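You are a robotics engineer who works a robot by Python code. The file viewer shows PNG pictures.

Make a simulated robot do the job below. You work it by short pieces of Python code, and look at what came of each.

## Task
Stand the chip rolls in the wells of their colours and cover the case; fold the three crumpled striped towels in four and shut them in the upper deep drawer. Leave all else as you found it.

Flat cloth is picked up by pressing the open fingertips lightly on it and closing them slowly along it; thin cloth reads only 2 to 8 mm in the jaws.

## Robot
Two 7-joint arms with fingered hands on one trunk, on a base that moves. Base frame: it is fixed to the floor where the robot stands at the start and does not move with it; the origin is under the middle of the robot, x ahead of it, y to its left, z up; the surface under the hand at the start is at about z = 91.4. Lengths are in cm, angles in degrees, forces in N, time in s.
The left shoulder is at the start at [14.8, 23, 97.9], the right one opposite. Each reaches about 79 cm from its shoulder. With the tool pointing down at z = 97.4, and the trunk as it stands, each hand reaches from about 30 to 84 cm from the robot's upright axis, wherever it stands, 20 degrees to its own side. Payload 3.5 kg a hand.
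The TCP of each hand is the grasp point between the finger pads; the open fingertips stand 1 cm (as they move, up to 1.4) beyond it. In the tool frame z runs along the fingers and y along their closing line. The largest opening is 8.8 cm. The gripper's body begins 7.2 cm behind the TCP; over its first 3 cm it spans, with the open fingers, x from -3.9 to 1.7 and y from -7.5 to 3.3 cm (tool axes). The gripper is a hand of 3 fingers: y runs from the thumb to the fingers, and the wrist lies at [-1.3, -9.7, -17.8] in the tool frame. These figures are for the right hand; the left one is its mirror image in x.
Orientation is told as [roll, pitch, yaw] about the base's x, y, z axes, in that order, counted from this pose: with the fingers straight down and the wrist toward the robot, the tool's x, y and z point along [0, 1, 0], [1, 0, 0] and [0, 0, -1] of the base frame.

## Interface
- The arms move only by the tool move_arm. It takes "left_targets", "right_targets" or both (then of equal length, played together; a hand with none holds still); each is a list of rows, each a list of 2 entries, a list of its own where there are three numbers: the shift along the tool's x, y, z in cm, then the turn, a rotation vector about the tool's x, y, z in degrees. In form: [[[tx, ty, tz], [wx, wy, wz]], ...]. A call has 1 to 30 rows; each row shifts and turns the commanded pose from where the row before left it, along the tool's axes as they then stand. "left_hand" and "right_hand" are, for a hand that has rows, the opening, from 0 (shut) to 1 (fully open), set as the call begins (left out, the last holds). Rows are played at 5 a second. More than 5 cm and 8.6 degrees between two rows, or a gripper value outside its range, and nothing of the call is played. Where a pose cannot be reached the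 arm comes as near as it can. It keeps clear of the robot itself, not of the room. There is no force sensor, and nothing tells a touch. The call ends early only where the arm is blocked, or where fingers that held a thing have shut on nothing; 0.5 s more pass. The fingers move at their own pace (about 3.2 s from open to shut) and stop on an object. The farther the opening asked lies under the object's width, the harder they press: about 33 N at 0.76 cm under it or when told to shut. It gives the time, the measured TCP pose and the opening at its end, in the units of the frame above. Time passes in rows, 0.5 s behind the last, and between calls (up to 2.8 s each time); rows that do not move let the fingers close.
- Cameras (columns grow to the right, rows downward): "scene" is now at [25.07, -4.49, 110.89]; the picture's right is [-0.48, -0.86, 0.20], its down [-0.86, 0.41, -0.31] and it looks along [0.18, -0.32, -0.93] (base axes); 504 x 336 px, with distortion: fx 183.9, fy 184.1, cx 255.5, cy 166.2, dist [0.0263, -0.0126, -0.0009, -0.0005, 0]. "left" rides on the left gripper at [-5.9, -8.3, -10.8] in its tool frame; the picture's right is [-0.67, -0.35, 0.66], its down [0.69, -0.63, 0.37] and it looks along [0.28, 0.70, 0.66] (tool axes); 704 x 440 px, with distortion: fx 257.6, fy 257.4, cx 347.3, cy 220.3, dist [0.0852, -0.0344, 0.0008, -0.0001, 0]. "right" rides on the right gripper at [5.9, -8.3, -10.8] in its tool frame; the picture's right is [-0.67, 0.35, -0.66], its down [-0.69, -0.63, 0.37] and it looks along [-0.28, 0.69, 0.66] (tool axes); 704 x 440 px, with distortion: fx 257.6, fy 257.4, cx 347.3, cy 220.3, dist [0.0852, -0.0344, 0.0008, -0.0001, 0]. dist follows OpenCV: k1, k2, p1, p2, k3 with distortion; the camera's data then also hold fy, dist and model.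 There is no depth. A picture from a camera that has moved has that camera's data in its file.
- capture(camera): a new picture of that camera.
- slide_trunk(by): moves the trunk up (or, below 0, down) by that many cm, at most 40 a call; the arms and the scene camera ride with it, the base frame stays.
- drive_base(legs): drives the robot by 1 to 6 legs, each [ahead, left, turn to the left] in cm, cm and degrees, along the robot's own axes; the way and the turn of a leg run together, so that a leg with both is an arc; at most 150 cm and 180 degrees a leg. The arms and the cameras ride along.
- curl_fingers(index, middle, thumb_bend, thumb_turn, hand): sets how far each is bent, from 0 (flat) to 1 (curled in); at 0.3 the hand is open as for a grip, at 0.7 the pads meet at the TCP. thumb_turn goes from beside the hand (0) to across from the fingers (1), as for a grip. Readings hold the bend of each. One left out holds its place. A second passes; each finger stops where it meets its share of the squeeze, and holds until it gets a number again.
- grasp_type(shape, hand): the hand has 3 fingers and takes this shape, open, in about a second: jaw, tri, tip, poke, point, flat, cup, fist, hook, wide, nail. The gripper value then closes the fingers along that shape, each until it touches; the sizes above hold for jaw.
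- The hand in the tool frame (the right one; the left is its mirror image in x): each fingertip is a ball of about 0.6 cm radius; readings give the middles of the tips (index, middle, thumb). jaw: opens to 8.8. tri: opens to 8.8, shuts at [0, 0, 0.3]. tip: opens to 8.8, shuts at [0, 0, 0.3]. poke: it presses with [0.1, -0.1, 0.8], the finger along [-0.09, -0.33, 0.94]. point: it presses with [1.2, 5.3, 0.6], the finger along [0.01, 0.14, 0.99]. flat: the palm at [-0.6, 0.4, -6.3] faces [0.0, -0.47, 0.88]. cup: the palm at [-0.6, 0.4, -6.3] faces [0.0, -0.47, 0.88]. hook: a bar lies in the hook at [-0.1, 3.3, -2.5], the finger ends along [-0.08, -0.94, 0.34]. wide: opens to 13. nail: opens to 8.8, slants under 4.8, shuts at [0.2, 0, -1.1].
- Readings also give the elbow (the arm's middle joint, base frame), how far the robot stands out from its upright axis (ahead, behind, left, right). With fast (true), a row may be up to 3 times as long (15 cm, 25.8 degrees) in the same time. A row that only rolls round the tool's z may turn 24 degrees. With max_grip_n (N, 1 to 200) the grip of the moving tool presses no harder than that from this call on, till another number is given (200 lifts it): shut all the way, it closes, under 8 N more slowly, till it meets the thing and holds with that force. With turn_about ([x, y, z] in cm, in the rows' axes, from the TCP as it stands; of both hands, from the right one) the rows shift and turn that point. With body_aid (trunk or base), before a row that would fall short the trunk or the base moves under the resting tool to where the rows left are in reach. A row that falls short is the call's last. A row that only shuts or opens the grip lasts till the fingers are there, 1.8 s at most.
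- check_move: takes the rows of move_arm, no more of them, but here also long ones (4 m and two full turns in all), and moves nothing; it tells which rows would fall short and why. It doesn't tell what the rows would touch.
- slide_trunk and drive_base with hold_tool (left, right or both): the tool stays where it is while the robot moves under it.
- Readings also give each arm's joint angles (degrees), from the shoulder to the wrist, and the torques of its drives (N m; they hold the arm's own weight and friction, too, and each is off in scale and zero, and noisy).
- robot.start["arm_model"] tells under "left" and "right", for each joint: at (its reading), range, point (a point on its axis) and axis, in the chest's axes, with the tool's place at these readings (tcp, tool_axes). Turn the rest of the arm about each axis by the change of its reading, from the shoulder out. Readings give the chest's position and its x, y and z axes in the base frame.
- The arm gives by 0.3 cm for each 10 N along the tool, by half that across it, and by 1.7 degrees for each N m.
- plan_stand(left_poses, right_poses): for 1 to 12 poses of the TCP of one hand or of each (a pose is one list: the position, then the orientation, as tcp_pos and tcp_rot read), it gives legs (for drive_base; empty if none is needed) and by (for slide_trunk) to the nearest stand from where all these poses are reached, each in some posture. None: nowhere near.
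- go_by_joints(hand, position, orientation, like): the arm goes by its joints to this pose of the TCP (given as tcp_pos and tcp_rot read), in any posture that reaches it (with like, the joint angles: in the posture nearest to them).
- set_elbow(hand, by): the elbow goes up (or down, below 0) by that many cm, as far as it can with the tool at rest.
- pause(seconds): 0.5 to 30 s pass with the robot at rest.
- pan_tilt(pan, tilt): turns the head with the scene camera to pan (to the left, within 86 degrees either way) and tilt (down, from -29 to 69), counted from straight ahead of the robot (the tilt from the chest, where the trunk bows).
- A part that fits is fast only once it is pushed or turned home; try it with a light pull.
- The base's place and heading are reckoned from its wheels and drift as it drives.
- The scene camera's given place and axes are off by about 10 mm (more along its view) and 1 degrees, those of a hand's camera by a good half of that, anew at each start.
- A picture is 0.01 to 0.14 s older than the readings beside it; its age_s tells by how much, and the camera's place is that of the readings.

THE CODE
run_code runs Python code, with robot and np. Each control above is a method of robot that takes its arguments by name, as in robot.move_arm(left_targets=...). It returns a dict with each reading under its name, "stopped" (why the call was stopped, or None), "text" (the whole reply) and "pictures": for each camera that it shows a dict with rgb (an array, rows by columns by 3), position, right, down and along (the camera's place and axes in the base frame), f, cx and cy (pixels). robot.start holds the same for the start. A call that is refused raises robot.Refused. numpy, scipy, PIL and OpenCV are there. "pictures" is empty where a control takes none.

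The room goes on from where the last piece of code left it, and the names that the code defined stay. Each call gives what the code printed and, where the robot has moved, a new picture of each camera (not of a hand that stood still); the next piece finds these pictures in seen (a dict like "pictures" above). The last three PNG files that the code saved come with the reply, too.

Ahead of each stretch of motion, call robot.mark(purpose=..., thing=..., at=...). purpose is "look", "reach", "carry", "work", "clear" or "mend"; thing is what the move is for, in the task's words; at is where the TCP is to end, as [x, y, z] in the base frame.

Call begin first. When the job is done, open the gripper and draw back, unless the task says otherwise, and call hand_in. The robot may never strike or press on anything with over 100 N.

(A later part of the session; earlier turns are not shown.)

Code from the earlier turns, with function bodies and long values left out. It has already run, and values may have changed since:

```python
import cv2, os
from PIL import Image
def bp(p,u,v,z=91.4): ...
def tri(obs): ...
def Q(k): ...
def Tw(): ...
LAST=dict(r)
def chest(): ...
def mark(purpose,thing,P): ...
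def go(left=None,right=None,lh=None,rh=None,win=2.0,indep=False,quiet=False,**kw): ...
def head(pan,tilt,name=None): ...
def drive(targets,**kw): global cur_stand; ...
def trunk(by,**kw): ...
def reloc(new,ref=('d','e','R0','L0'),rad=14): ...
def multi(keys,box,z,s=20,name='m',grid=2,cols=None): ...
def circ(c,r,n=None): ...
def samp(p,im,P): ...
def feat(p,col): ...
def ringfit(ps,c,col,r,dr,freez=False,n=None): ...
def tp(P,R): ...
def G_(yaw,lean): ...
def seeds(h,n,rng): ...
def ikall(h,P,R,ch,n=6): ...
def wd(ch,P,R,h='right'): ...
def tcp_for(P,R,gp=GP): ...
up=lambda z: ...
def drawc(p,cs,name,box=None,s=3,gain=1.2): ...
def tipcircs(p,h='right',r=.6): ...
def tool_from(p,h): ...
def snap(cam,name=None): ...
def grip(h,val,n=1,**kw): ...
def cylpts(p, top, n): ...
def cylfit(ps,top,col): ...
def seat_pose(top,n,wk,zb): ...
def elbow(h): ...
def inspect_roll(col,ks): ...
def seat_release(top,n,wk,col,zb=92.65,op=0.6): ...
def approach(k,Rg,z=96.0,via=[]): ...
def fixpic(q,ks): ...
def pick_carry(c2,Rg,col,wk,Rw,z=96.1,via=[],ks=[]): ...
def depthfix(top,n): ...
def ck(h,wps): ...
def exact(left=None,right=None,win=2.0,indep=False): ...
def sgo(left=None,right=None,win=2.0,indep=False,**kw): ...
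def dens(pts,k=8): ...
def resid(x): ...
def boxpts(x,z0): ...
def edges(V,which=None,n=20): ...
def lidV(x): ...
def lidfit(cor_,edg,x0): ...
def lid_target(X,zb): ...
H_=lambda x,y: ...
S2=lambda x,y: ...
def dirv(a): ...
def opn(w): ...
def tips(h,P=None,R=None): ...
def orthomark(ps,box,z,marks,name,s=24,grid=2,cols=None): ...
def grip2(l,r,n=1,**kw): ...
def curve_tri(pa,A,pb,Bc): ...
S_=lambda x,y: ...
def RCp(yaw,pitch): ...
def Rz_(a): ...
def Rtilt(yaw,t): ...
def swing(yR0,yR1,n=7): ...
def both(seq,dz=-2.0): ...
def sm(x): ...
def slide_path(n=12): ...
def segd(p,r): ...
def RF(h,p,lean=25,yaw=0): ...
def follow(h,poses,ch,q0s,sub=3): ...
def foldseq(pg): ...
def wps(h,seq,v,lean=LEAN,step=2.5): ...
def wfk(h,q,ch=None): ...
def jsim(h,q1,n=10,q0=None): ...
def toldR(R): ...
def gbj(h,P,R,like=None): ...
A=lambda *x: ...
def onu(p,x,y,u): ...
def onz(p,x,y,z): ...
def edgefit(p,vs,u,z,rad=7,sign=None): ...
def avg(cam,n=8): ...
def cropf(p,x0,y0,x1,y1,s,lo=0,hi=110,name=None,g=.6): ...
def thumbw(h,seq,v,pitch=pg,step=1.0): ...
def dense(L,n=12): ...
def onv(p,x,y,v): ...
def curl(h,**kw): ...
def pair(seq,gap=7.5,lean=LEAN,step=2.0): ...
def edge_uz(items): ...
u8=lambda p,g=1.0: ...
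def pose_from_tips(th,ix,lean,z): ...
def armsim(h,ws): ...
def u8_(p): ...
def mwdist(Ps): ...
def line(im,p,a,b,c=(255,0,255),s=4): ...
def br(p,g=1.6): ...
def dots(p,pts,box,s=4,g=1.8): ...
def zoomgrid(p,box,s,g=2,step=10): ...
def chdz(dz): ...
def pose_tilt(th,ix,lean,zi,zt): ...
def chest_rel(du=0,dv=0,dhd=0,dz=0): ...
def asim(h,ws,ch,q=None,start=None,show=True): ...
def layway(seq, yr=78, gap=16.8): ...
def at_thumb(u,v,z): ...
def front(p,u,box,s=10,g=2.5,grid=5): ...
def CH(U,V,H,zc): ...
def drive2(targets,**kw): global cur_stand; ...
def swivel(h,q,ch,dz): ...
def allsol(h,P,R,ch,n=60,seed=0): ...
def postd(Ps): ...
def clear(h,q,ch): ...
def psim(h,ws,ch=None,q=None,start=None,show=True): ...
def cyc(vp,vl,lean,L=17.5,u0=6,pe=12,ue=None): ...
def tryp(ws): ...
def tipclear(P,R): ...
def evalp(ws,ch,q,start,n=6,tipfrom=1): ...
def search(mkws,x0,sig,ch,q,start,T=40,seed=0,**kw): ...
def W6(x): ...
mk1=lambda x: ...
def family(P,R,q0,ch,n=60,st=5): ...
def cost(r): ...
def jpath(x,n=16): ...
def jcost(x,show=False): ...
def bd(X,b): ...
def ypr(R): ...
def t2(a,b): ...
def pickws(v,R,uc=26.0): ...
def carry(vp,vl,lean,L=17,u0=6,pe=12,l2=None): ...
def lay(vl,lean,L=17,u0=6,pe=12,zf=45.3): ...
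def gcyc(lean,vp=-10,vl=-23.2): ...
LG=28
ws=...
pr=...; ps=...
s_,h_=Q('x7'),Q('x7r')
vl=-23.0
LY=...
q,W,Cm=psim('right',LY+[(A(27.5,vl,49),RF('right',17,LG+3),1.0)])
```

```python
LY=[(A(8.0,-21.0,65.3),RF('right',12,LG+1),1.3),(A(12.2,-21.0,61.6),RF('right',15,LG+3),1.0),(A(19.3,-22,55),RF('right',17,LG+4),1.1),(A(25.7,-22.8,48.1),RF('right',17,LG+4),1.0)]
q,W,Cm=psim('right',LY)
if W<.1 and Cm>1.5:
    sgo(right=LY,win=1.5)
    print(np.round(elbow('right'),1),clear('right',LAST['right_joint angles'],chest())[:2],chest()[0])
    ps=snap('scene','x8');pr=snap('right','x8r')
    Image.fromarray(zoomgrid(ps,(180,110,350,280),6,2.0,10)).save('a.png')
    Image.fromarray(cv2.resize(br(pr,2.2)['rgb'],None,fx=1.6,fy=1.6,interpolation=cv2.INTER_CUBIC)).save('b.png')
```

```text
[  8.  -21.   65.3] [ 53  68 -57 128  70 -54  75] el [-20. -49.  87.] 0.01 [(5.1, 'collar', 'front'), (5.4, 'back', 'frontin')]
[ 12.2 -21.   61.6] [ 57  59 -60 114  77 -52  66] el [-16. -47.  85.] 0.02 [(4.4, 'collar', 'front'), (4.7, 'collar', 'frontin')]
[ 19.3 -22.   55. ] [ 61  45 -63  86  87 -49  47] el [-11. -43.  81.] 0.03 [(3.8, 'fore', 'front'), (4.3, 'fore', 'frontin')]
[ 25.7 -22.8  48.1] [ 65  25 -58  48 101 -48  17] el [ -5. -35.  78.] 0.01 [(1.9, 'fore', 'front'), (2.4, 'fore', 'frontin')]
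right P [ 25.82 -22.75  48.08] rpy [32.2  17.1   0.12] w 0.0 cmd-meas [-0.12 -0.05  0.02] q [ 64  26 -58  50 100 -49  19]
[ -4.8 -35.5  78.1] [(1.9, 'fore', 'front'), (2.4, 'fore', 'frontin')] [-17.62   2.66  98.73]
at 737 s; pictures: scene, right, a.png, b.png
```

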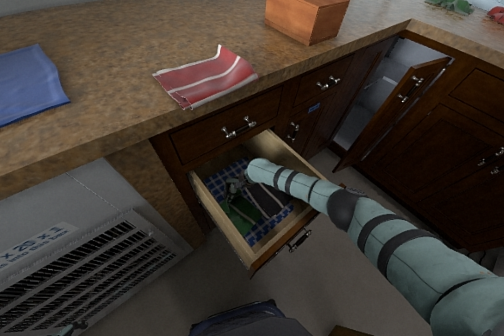

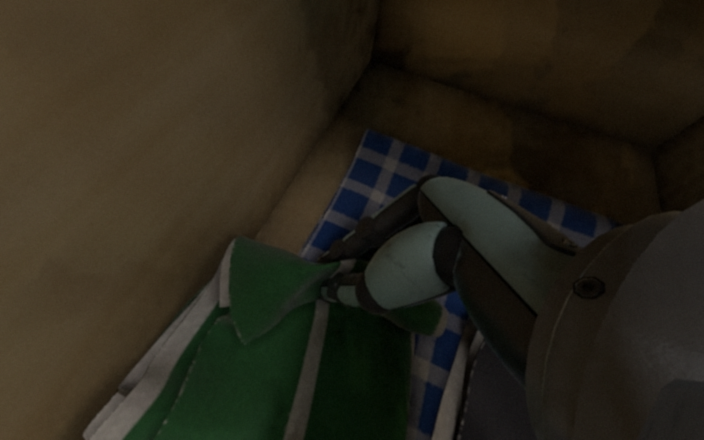

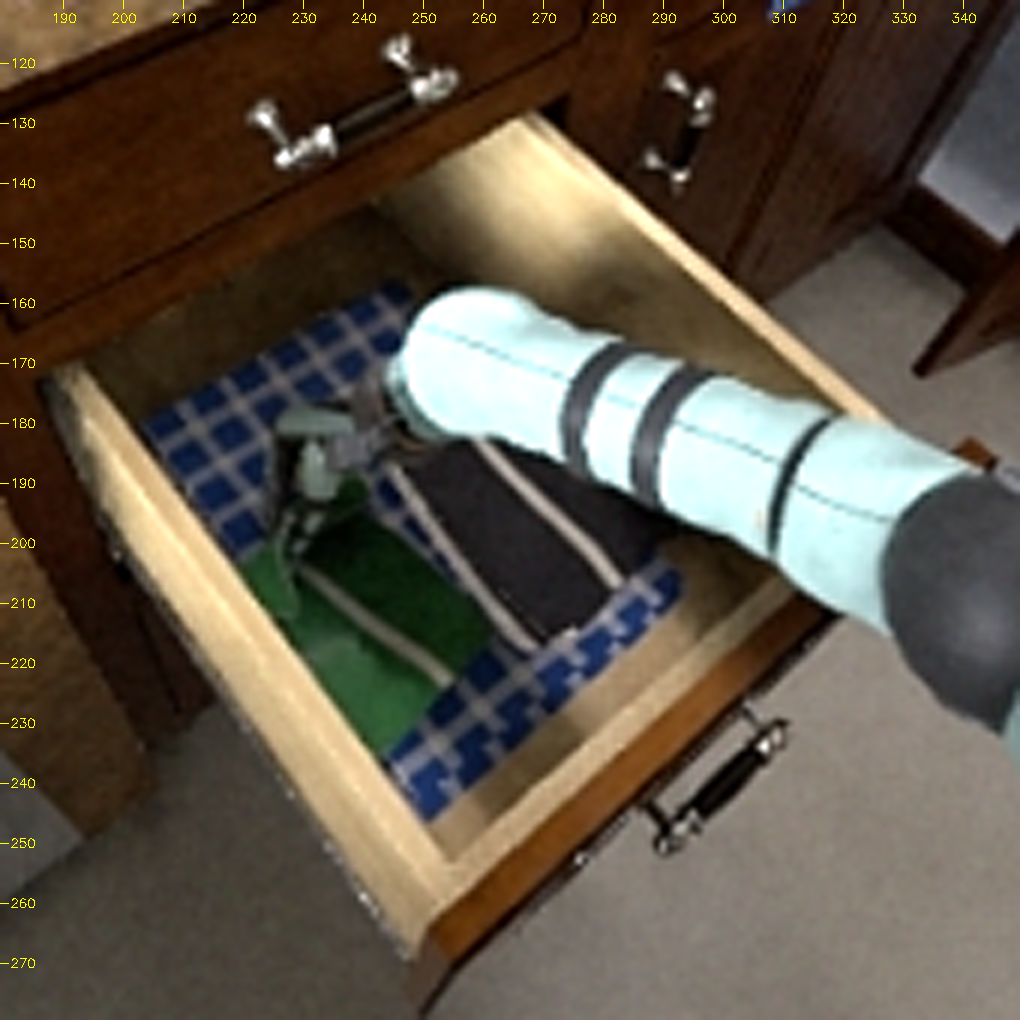

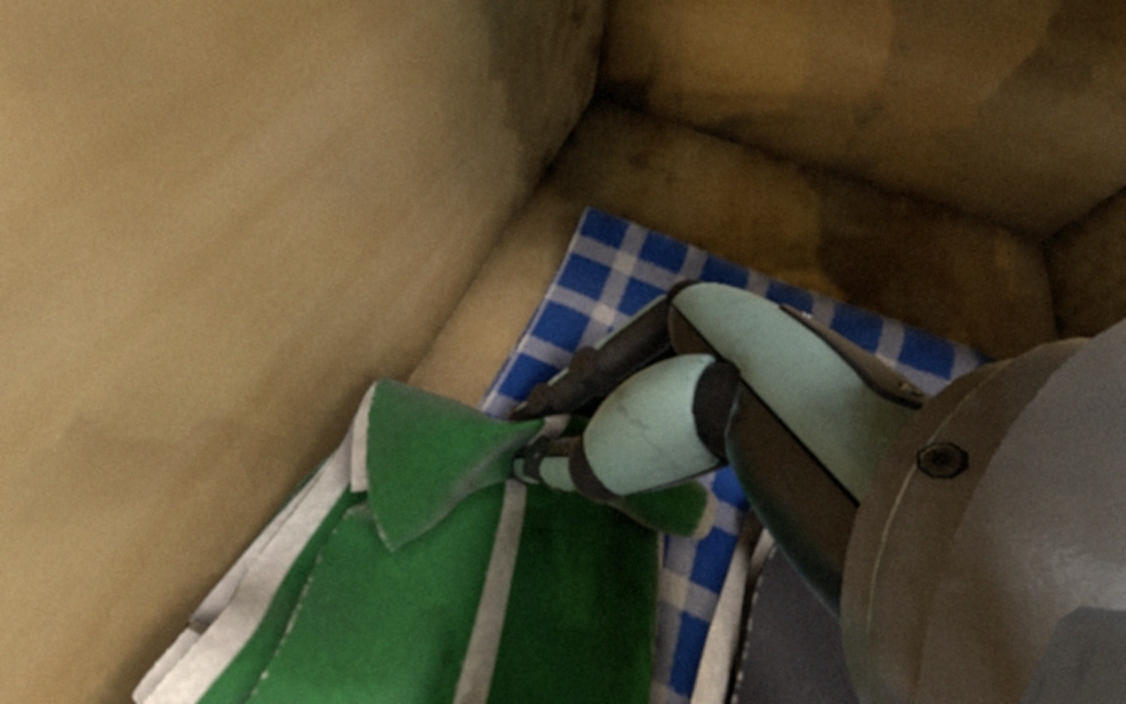

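```python
Rr2=RF('right',27,LG+4)
w1=[(A(26.2,-23.7,47.6),Rr2,.5)];REL=[(A(28.2,-23.7,48.9),RF('right',22,LG+4),.3)]
q,W,Cm=psim('right',w1+REL);print(np.round(tips('right',w1[0][0],Rr2),1),wd(chest(),*REL[0][:2]))
if W<.1 and Cm>1.5 and exact(right=w1+REL):
    go(right=w1,win=1.0)
    mark('clear','green striped towel',REL[0][0])
    go(right=REL,rh=opn(4.4),win=1.0);print(np.round(tips('right'),1))
    ps=snap('scene','x9');pr=snap('right','x9r')
    Image.fromarray(zoomgrid(ps,(180,110,350,280),6,2.0,10)).save('a.png')
    Image.fromarray(cv2.resize(br(pr,2.4)['rgb'],None,fx=1.6,fy=1.6,interpolation=cv2.INTER_CUBIC)).save('b.png')
```

```text
[ 26.2 -23.7  47.6] [ 73  14 -55  22 110 -62  11] el [  0. -30.  80.] 0.03 [(2.3, 'fore', 'front'), (2.6, 'fore', 'frontin')]
[ 28.2 -23.7  48.9] [ 73  16 -54  25 109 -58   9] el [  0. -31.  80.] 0.01 [(2.1, 'wr', 'cab'), (2.7, 'fore', 'cab')]
[[ 26.2 -22.8  47.8]
 [ 26.1 -24.1  46.8]
 [ 25.  -23.6  47.8]] 59.90860487696
right P [ 26.26 -23.7   47.58] rpy [31.7  27.3   0.32] w 0.0 cmd-meas [-0.06  0.    0.02] q [ 72  16 -56  26 108 -62  15]
right P [ 28.28 -23.69  48.88] rpy [31.9  22.4   0.22] w 4.46 cmd-meas [-0.08 -0.01  0.02] q [ 72  17 -54  29 107 -58  12]
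[[ 30.9 -23.1  47.9]
 [ 30.6 -24.4  47.1]
 [ 25.5 -23.5  49.8]]
at 741 s; pictures: scene, right, a.png, b.png
```

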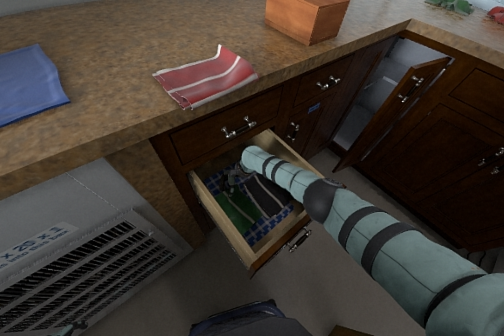

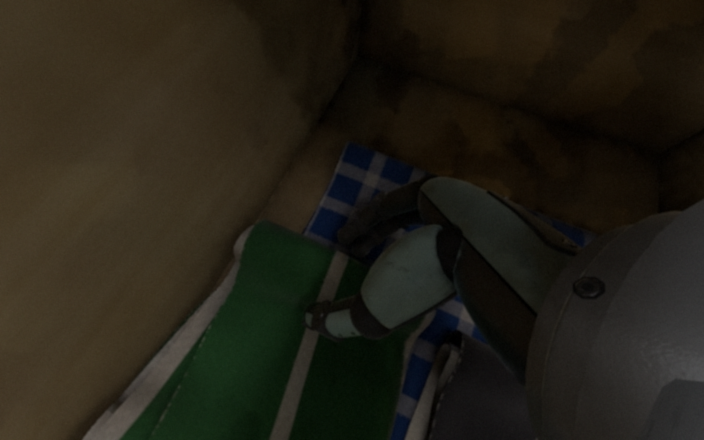

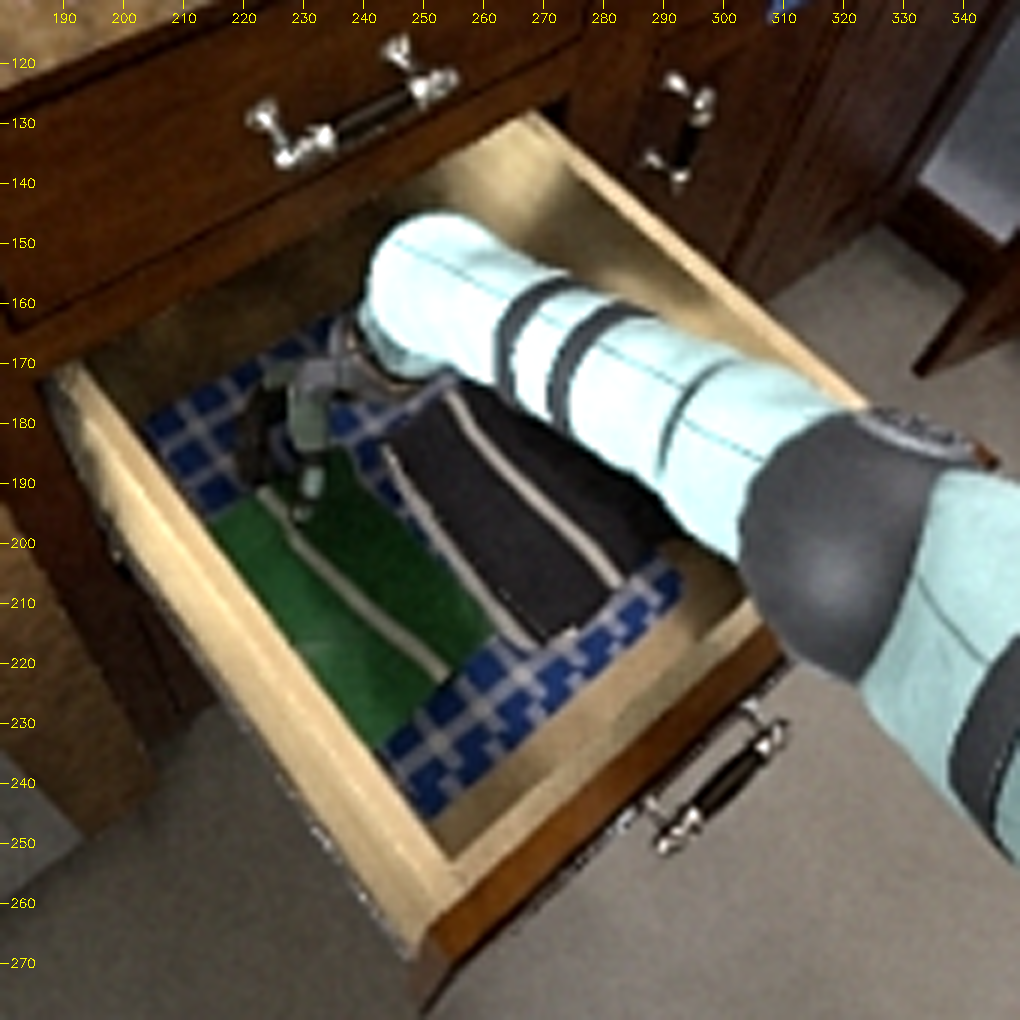

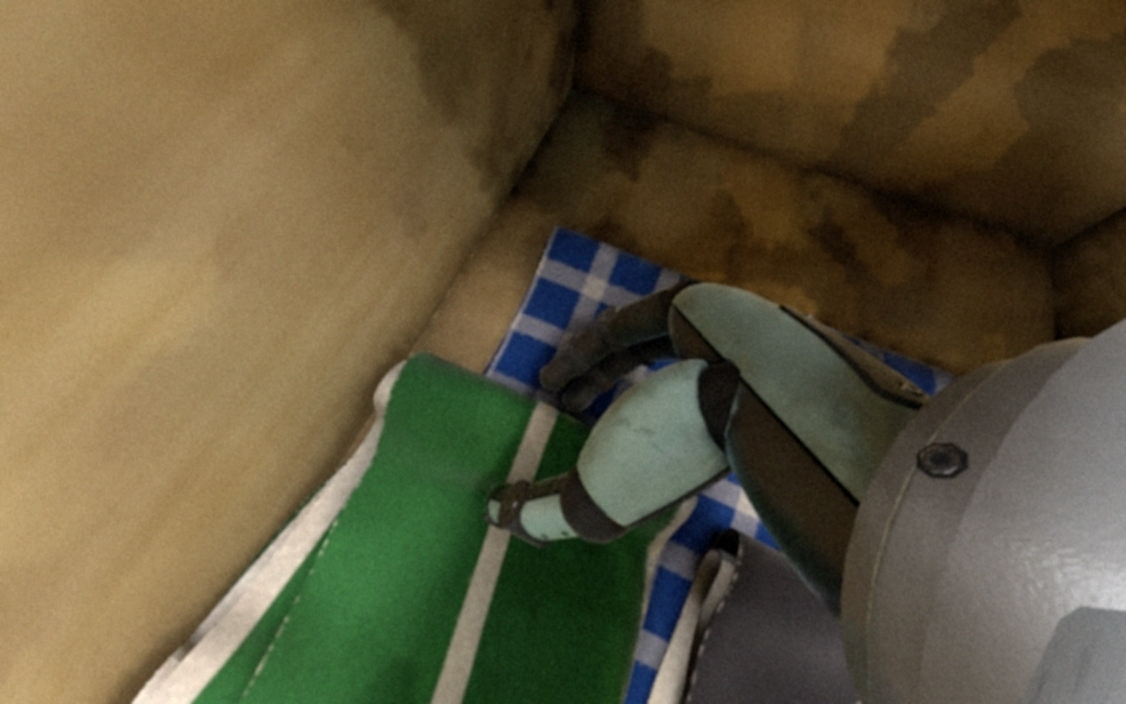

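```python
OUT=[(A(27,-24,53),RF('right',16,LG+2),1.3),(A(19,-26,66),RF('right',-4,22),3)]
def rcyc(lean,vp=-25.6,vl=-30.5):
    R=RF('right',-74,lean)
    return [(A(18,-27,80),RF('right',-45,lean),3.5),(A(20,vp-1,90.3),R,3)]+pickws(vp,R)[-1:]+[(A(26,vp,98),RF('right',-60,lean),1.),(A(23,vp,102),RF('right',-46,lean),.9),(A(19,vp-1,103),RF('right',-35,lean),.9),
      (A(15,-28,97),RF('right',-22,lean),1.3),(A(13,vl,84),RF('right',-6,lean),1.8),(A(12,vl,68),RF('right',6,lean),1.8),(A(11,vl,61.5),RF('right',14,lean),1.3),(A(14.5,vl,58.5),RF('right',18,lean),1.0),(A(23,vl,50),RF('right',26,lean),1.0)]
q1,_,_=psim('right',OUT)
for l in(3,12):print(l);psim('right',rcyc(l),q=q1,start=OUT[-1][:2])
```

```text
[ 27. -24.  53.] [ 67  31 -59  58  98 -52  28] el [ -5. -38.  80.] 0.01 [(2.1, 'wr', 'cab'), (2.7, 'fore', 'cab')]
[ 19. -26.  66.] [ 56  61 -53 112  63 -46  59] el [-17. -48.  85.] 0.0 [(3.8, 'back', 'cab'), (6.4, 'fore', 'front')]
3
[ 18. -27.  80.] [ 33  56 -30 138   7 -51  75] el [-24. -46.  80.] 0.0 [(7.3, 'back', 'hndl'), (9.6, 'collar', 'front')]
[ 20.  -26.6  90.3] [ 30  40 -20 135 -26 -30  76] el [-23. -40.  74.] 0.0 [(9.6, 'up', 'post'), (11.7, 'fore', 'post')]
[ 28.9 -25.7  95.7] [ 52  38 -26 122 -14 -38  75] el [-12. -41.  78.] 0.03 [(6.4, 'back', 'slab'), (9.2, 'collar', 'slab')]
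[ 26.  -25.6  98. ] [ 61  51 -27 131  21 -61  75] el [-12. -46.  85.] 0.0 [(6.9, 'back', 'slab'), (9.7, 'collar', 'slab')]
[ 23.  -25.6 102. ] [ 76  60 -25 134  56 -80  79] el [-11. -48.  93.] 0.0 [(11.4, 'back', 'slab'), (12.5, 'up', 'post')]
[ 19.  -26.6 103. ] [ 83  70 -22 135  79 -87  82] el [-13. -50.  98.] 0.02 [(12.8, 'up', 'post'), (16.6, 'back', 'slab')]
[ 15. -28.  97.] [ 76  77 -22 138  91 -87  81] el [-17. -51.  99.] 0.01 [(12.4, 'up', 'post'), (17.2, 'back', 'slab')]
[ 13.  -30.5  84. ] [ 61  77 -28 137  87 -84  73] el [-20. -51.  94.] 0.0 [(11.8, 'up', 'post'), (12.8, 'back', 'slab')]
[ 12.  -30.5  68. ] [ 50  64 -41 126  71 -81  66] el [-20. -49.  86.] 0.0 [(10.1, 'collar', 'front'), (10.4, 'cam', 'front')]
[ 11.  -30.5  61.5] [ 49  59 -46 117  70 -81  62] el [-19. -47.  83.] 0.01 [(5.4, 'cam', 'front'), (5.6, 'collar', 'front')]
[ 14.5 -30.5  58.5] [ 54  51 -49 104  72 -82  58] el [-15. -45.  82.] 0.01 [(5.4, 'cam', 'front'), (5.6, 'collar', 'frontin')]
[ 23.  -30.5  50. ] [ 65  29 -53  59  74 -75  36] el [ -5. -37.  79.] 0.01 [(4.1, 'collar', 'cab'), (4.5, 'fore', 'front')]
12
[ 18. -27.  80.] [ 31  58 -25 134  14 -37  69] el [-26. -46.  81.] 0.0 [(7.3, 'back', 'hndl'), (9.6, 'collar', 'front')]
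[ 20.  -26.6  90.3] [ 28  39 -15 132 -10 -16  62] el [-24. -40.  74.] 0.0 [(8.6, 'up', 'post'), (10.7, 'fore', 'post')]
[ 28.9 -25.7  95.6] [ 50  38 -21 119  -3 -24  64] el [-13. -41.  77.] 0.03 [(6.2, 'back', 'slab'), (8.7, 'collar', 'slab')]
[ 26.  -25.6  98. ] [ 59  54 -24 129  24 -47  72] el [-13. -47.  85.] 0.0 [(6.7, 'back', 'slab'), (9.3, 'collar', 'slab')]
[ 23.  -25.6 102. ] [ 74  67 -25 131  57 -62  77] el [-13. -50.  94.] 0.0 [(11.2, 'back', 'slab'), (12.4, 'up', 'post')]
[ 19.  -26.6 103. ] [ 81  78 -25 132  80 -67  77] el [-17. -51. 100.] 0.02 [(12.6, 'up', 'post'), (17.9, 'back', 'slab')]
[ 15. -28.  97.] [ 74  86 -25 136  91 -66  74] el [-21. -51. 101.] 0.01 [(11.8, 'up', 'post'), (17.0, 'back', 'slab')]
[ 13.  -30.5  84. ] [ 62  85 -33 134  89 -65  66] el [-22. -51.  98.] 0.0 [(11.3, 'up', 'post'), (12.7, 'back', 'slab')]
[ 12.  -30.5  68. ] [ 52  71 -46 123  75 -65  62] el [-21. -50.  89.] 0.0 [(9.7, 'collar', 'front'), (10.2, 'collar', 'frontin')]
[ 11.  -30.5  61.5] [ 52  65 -51 115  75 -67  58] el [-19. -49.  86.] 0.01 [(5.2, 'collar', 'front'), (5.2, 'collar', 'frontin')]
[ 14.5 -30.5  58.5] [ 57  56 -55 102  79 -69  54] el [-15. -47.  84.] 0.01 [(5.3, 'collar', 'front'), (5.3, 'collar', 'frontin')]
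[ 23.  -30.5  50. ] [ 67  31 -58  56  87 -68  32] el [ -5. -38.  80.] 0.01 [(4.4, 'collar', 'cab'), (4.7, 'wr', 'cab')]
at 741 s; pictures: none, as the robot has not moved
```

```python
LR=3;Rq=RF('right',-74,LR);Cq=rcyc(LR)
mark('reach','red striped towel',Cq[1][0])
sgo(right=OUT,win=2.5,quiet=True);pr0=snap('right','y0r')
sgo(right=Cq[:2],rh=opn(3.6),win=3)
print(np.round(elbow('right'),1),clear('right',LAST['right_joint angles'],chest())[:2],chest()[0])
ps=snap('scene','y1');pr=snap('right','y1r')
Image.fromarray(zoomgrid(ps,(140,30,290,140),7,1.5,10)).save('a.png')
Image.fromarray(zoomgrid(pr,(120,80,520,400),3,1.8,20)).save('b.png')
Image.fromarray(cv2.resize(br(pr0,2.2)['rgb'],None,fx=1.6,fy=1.6,interpolation=cv2.INTER_CUBIC)).save('c.png')
```

```text
right P [ 20.26 -26.55  90.31] rpy [  2.5  -73.8    0.82] w 3.42 cmd-meas [-0.26 -0.05 -0.01] q [ 31  42 -22 135 -26 -32  79]
[-23.  -40.9  74.6] [(10.4, 'up', 'post'), (11.8, 'fore', 'front')] [-17.7    2.66  98.74]
at 747 s; pictures: scene, right, a.png, b.png, c.png
```

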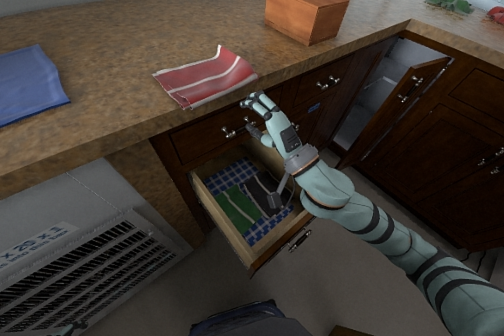

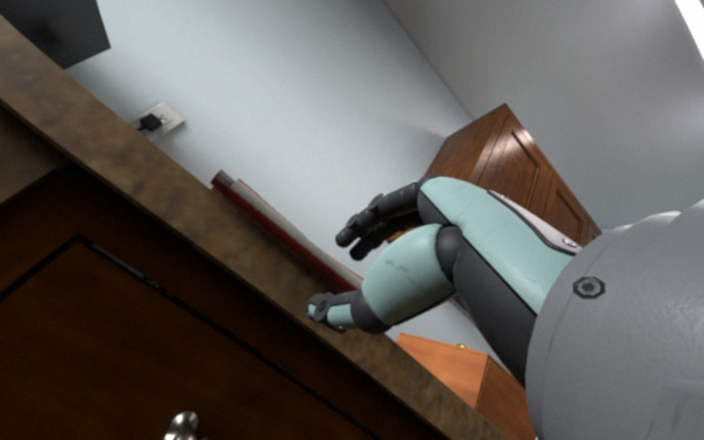

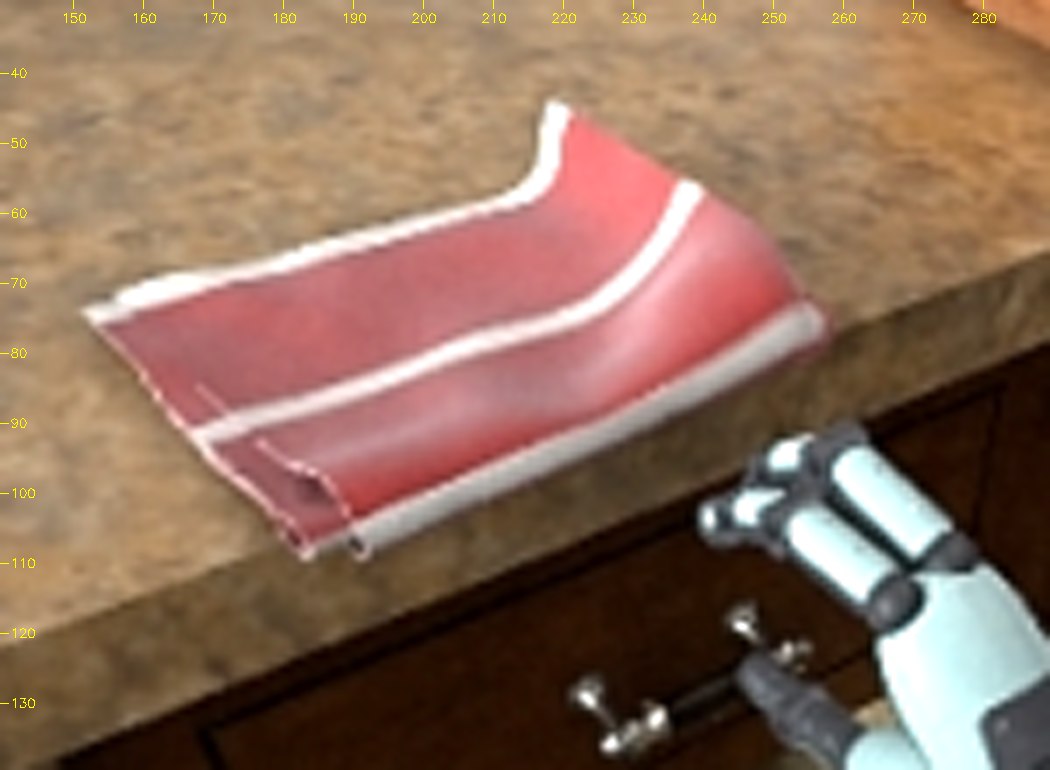

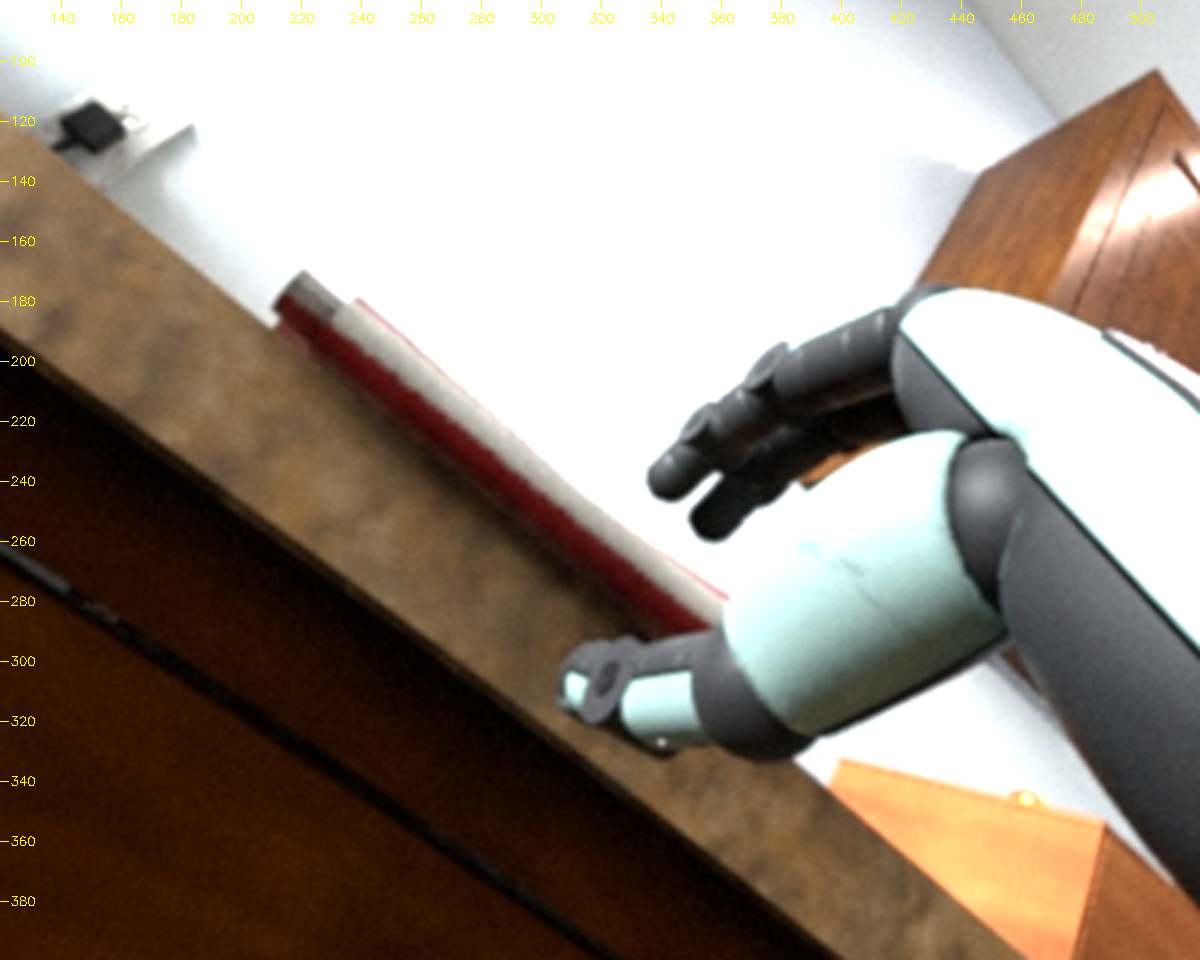

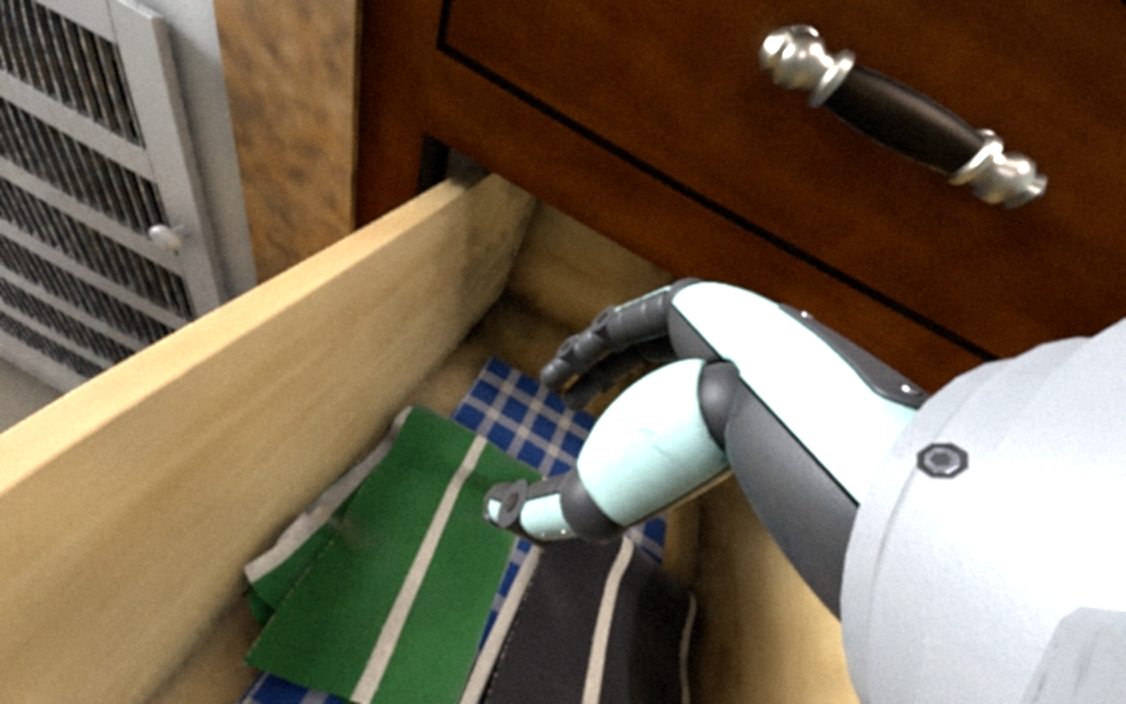

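```python
h0=Q('y0r')
orthomark([br(h0,2.8),br(Q('y1'),2.4)],(4,34,-48,-12),46.6,[],'a',s=20,grid=2)
Image.fromarray(zoomgrid(h0,(130,240,370,440),5,3.0,10)).save('b.png')
Image.fromarray(zoomgrid(Q('x8r'),(40,220,340,440),4,3.0,20)).save('c.png')
print(h0['position'])
```

```text
[  9.75 -24.65  78.79]
at 747 s; pictures: a.png, b.png, c.png
```

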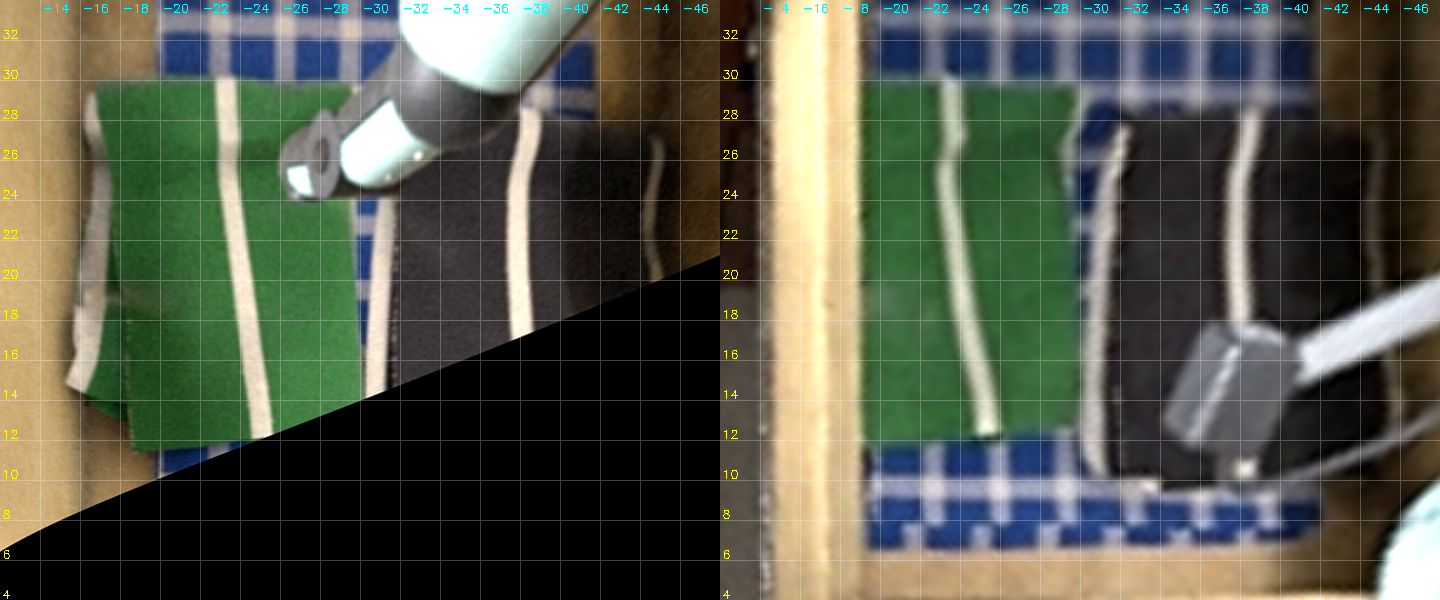

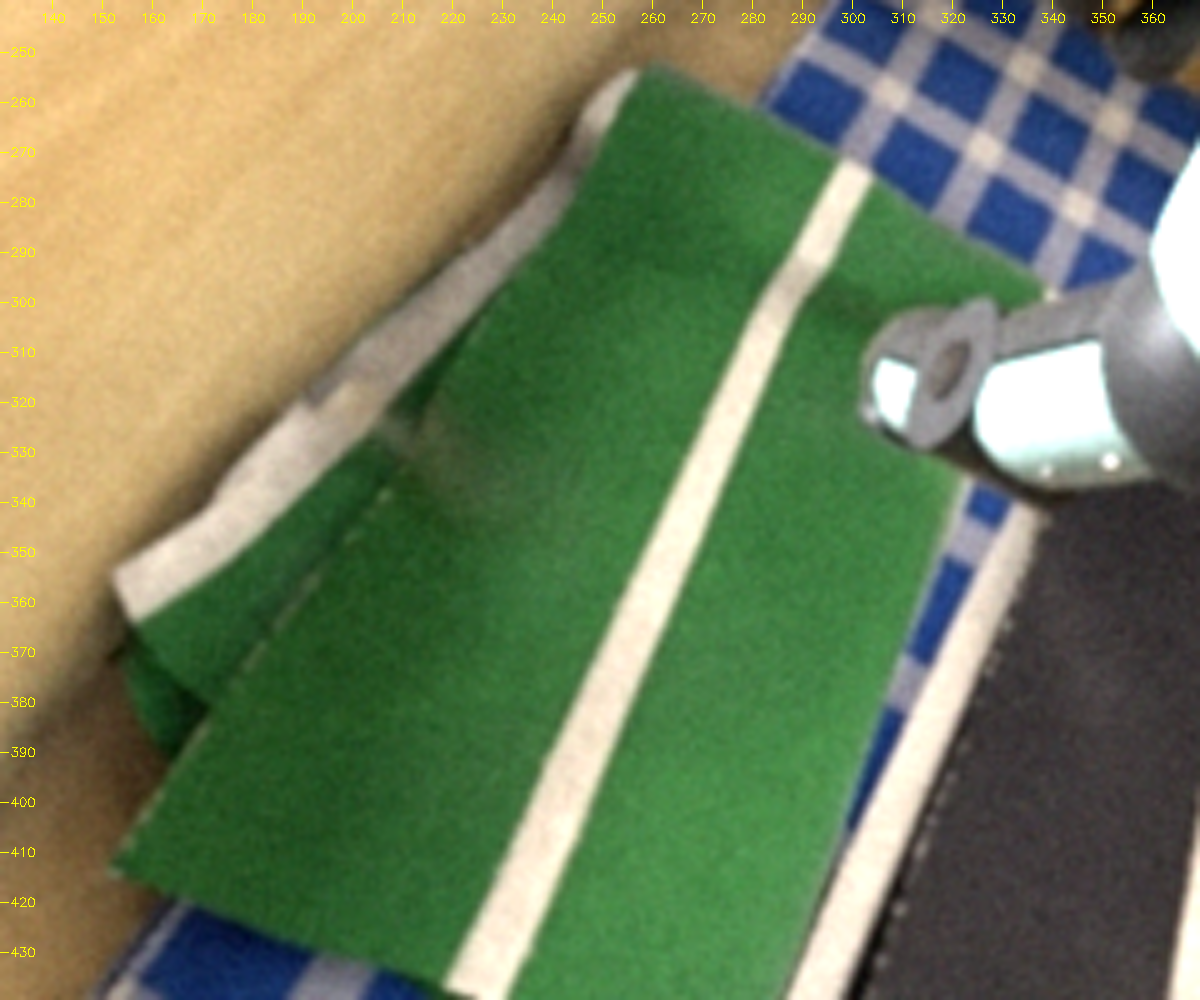

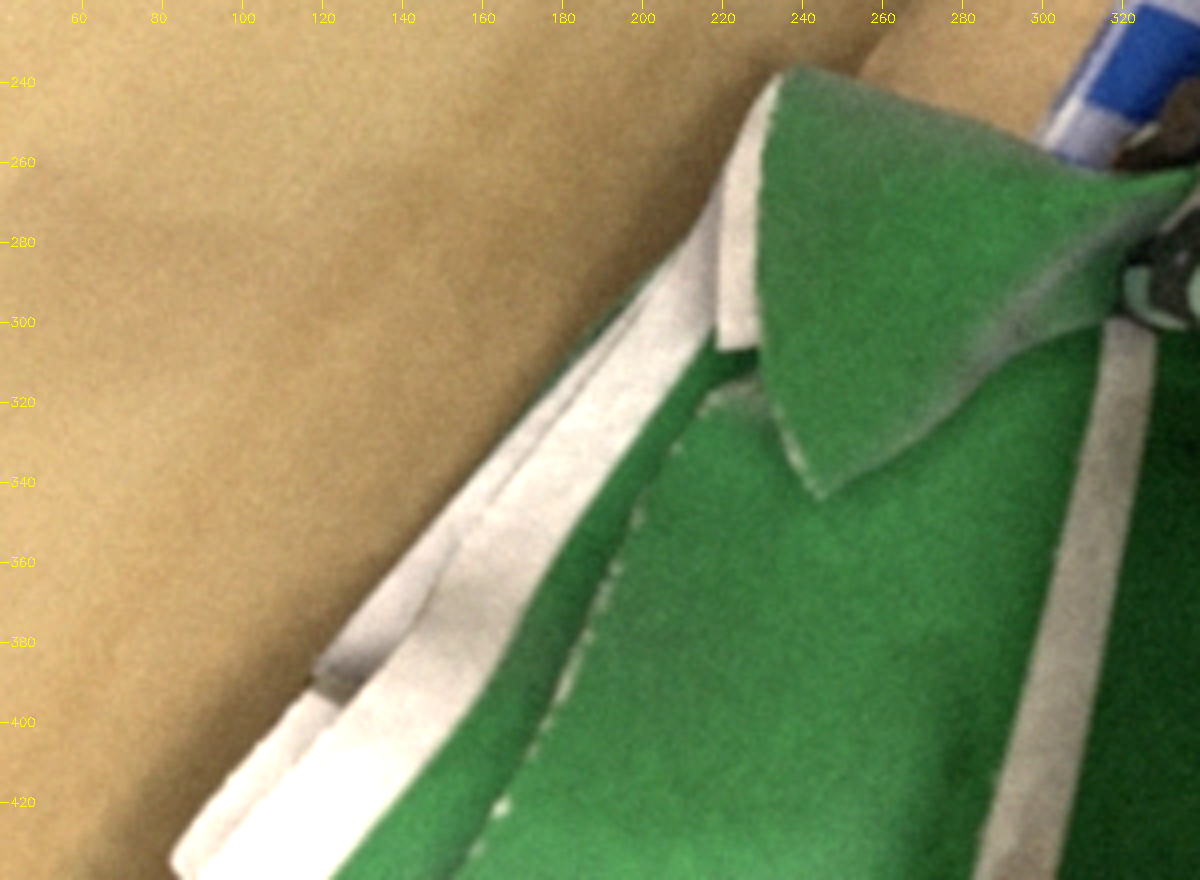

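```python
a,b,c=Q('x8r'),Q('x9r'),Q('y0r')
Image.fromarray(zoomgrid(b,(40,220,340,440),4,3.6,20)).save('c.png')
print(a['position'],b['position'])
print('corner',tri([(a,83,435),(c,152,355)]),'kink',tri([(a,118,389),(c,191,321)]))
print('top corner',tri([(c,151,413),(Q('y1'),241,235)]))
print('crease stripe',tri([(b,341,252),(c,301,273)]),'crease left',tri([(b,259,221),(c,258,253)]))
for z in(46,47,48,49,50,51):print(z,np.round(bp(c,152,355,z),1),np.round(bp(c,151,413,z),1),np.round(bp(c,151,371,z),1),np.round(bp(c,164,391,z),1))
```

```text
[ 21.56 -23.76  63.41] [ 25.45 -24.66  64.55]
corner (array([ 14.67, -15.52,  47.54]), [0.09394965990209127, 0.09394965990209217]) kink (array([ 17.57, -17.06,  50.54]), [0.01970251737442711, 0.01970251737442079])
top corner (array([ 11.35, -18.86,  47.86]), [0.02560445643352338, 0.02560445643352073])
crease stripe (array([ 30.01, -23.22,  46.68]), [0.053613434638698346, 0.05361343463868565]) crease left (array([ 29.78, -16.6 ,  46.22]), [0.024092812360547756, 0.024092812360551125])
46 [ 14.9 -15.2  46. ] [ 11.4 -18.5  46. ] [ 13.8 -16.1  46. ] [ 13.  -18.2  46. ]
47 [ 14.7 -15.5  47. ] [ 11.4 -18.7  47. ] [ 13.7 -16.4  47. ] [ 12.9 -18.4  47. ]
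48 [ 14.6 -15.7  48. ] [ 11.3 -18.9  48. ] [ 13.6 -16.6  48. ] [ 12.8 -18.6  48. ]
49 [ 14.4 -16.   49. ] [ 11.3 -19.1  49. ] [ 13.5 -16.9  49. ] [ 12.7 -18.8  49. ]
50 [ 14.2 -16.3  50. ] [ 11.2 -19.3  50. ] [ 13.3 -17.2  50. ] [ 12.6 -19.   50. ]
51 [ 14.1 -16.6  51. ] [ 11.2 -19.5  51. ] [ 13.2 -17.4  51. ] [ 12.5 -19.2  51. ]
at 747 s; pictures: c.png
```

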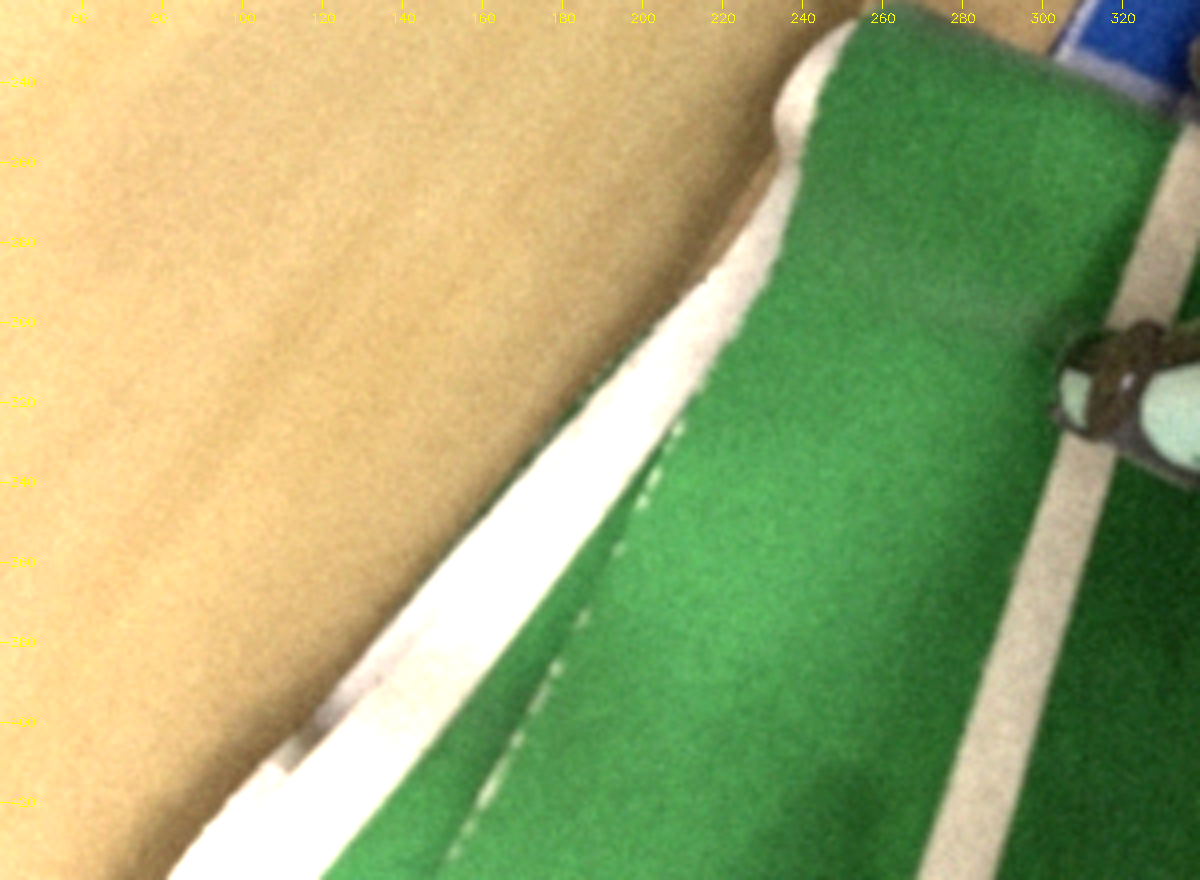

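```python
s_,h_=Q('y1'),Q('y1r')
print('left',t2((191,108),(233,184)),'inner left',t2((183,108),(217,176)),'right',np.round(bp(s_,257,78,92.6),1))
for a in((222,94),(224,93)):
    for b in((312,258),(322,267),(332,274)):print(a,b,t2(a,b))
for xy in((305,268),(325,286)):print(onu(h_,*xy,27))
```

```text
left (array([ 26.11, -17.98,  92.04]), 0.05) inner left (array([ 26.88, -16.77,  92.01]), 0.0) right [ 26.7 -33.9  92.6]
(222, 94) (312, 258) (array([ 27.13, -25.9 ,  91.66]), 0.63)
(222, 94) (322, 267) (array([ 27.23, -26.58,  91.5 ]), 1.16)
(222, 94) (332, 274) (array([ 27.1 , -27.1 ,  91.44]), 1.67)
(224, 93) (312, 258) (array([ 27.1 , -26.12,  91.73]), 0.4)
(224, 93) (322, 267) (array([ 27.24, -26.82,  91.56]), 0.93)
(224, 93) (332, 274) (array([ 27.15, -27.36,  91.51]), 1.45)
[ 27.   -26.51  90.81]
[ 27.   -28.88  90.71]
at 747 s; pictures: none, as the robot has not moved
```

```python
th=tips('right',A(0,0,0),Rq)[2];v=-25.5
PK=[(A(24,v,89.7)-th,Rq,1.8),(A(27.0,v,89.8)-th,Rq,1.0),(A(27.15,v,91.1)-th,Rq,.8),(A(27.35,v,92.2)-th,Rq,.7),(A(28.1,v,92.6)-th,Rq,.5)]
mark('reach','red striped towel',PK[-1][0])
sgo(right=PK,win=1.0)
ps=snap('scene','y2');pr=snap('right','y2r');print(np.round(tips('right'),2))
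Image.fromarray(dots(ps,tips('right'),(140,20,290,130),7,1.6)).save('a.png')
Image.fromarray(dots(pr,tips('right'),(150,100,480,400),3,2.0)).save('b.png')
```

```text
right P [ 28.78 -25.49  95.07] rpy [  2.7  -73.8    0.72] w 3.42 cmd-meas [-0.3   0.02  0.09] q [ 52  39 -27 123 -15 -38  76]
[[ 29.69 -25.1   97.16]
 [ 29.89 -26.49  97.07]
 [ 28.38 -25.6   92.37]]
at 750 s; pictures: scene, right, a.png, b.png
```

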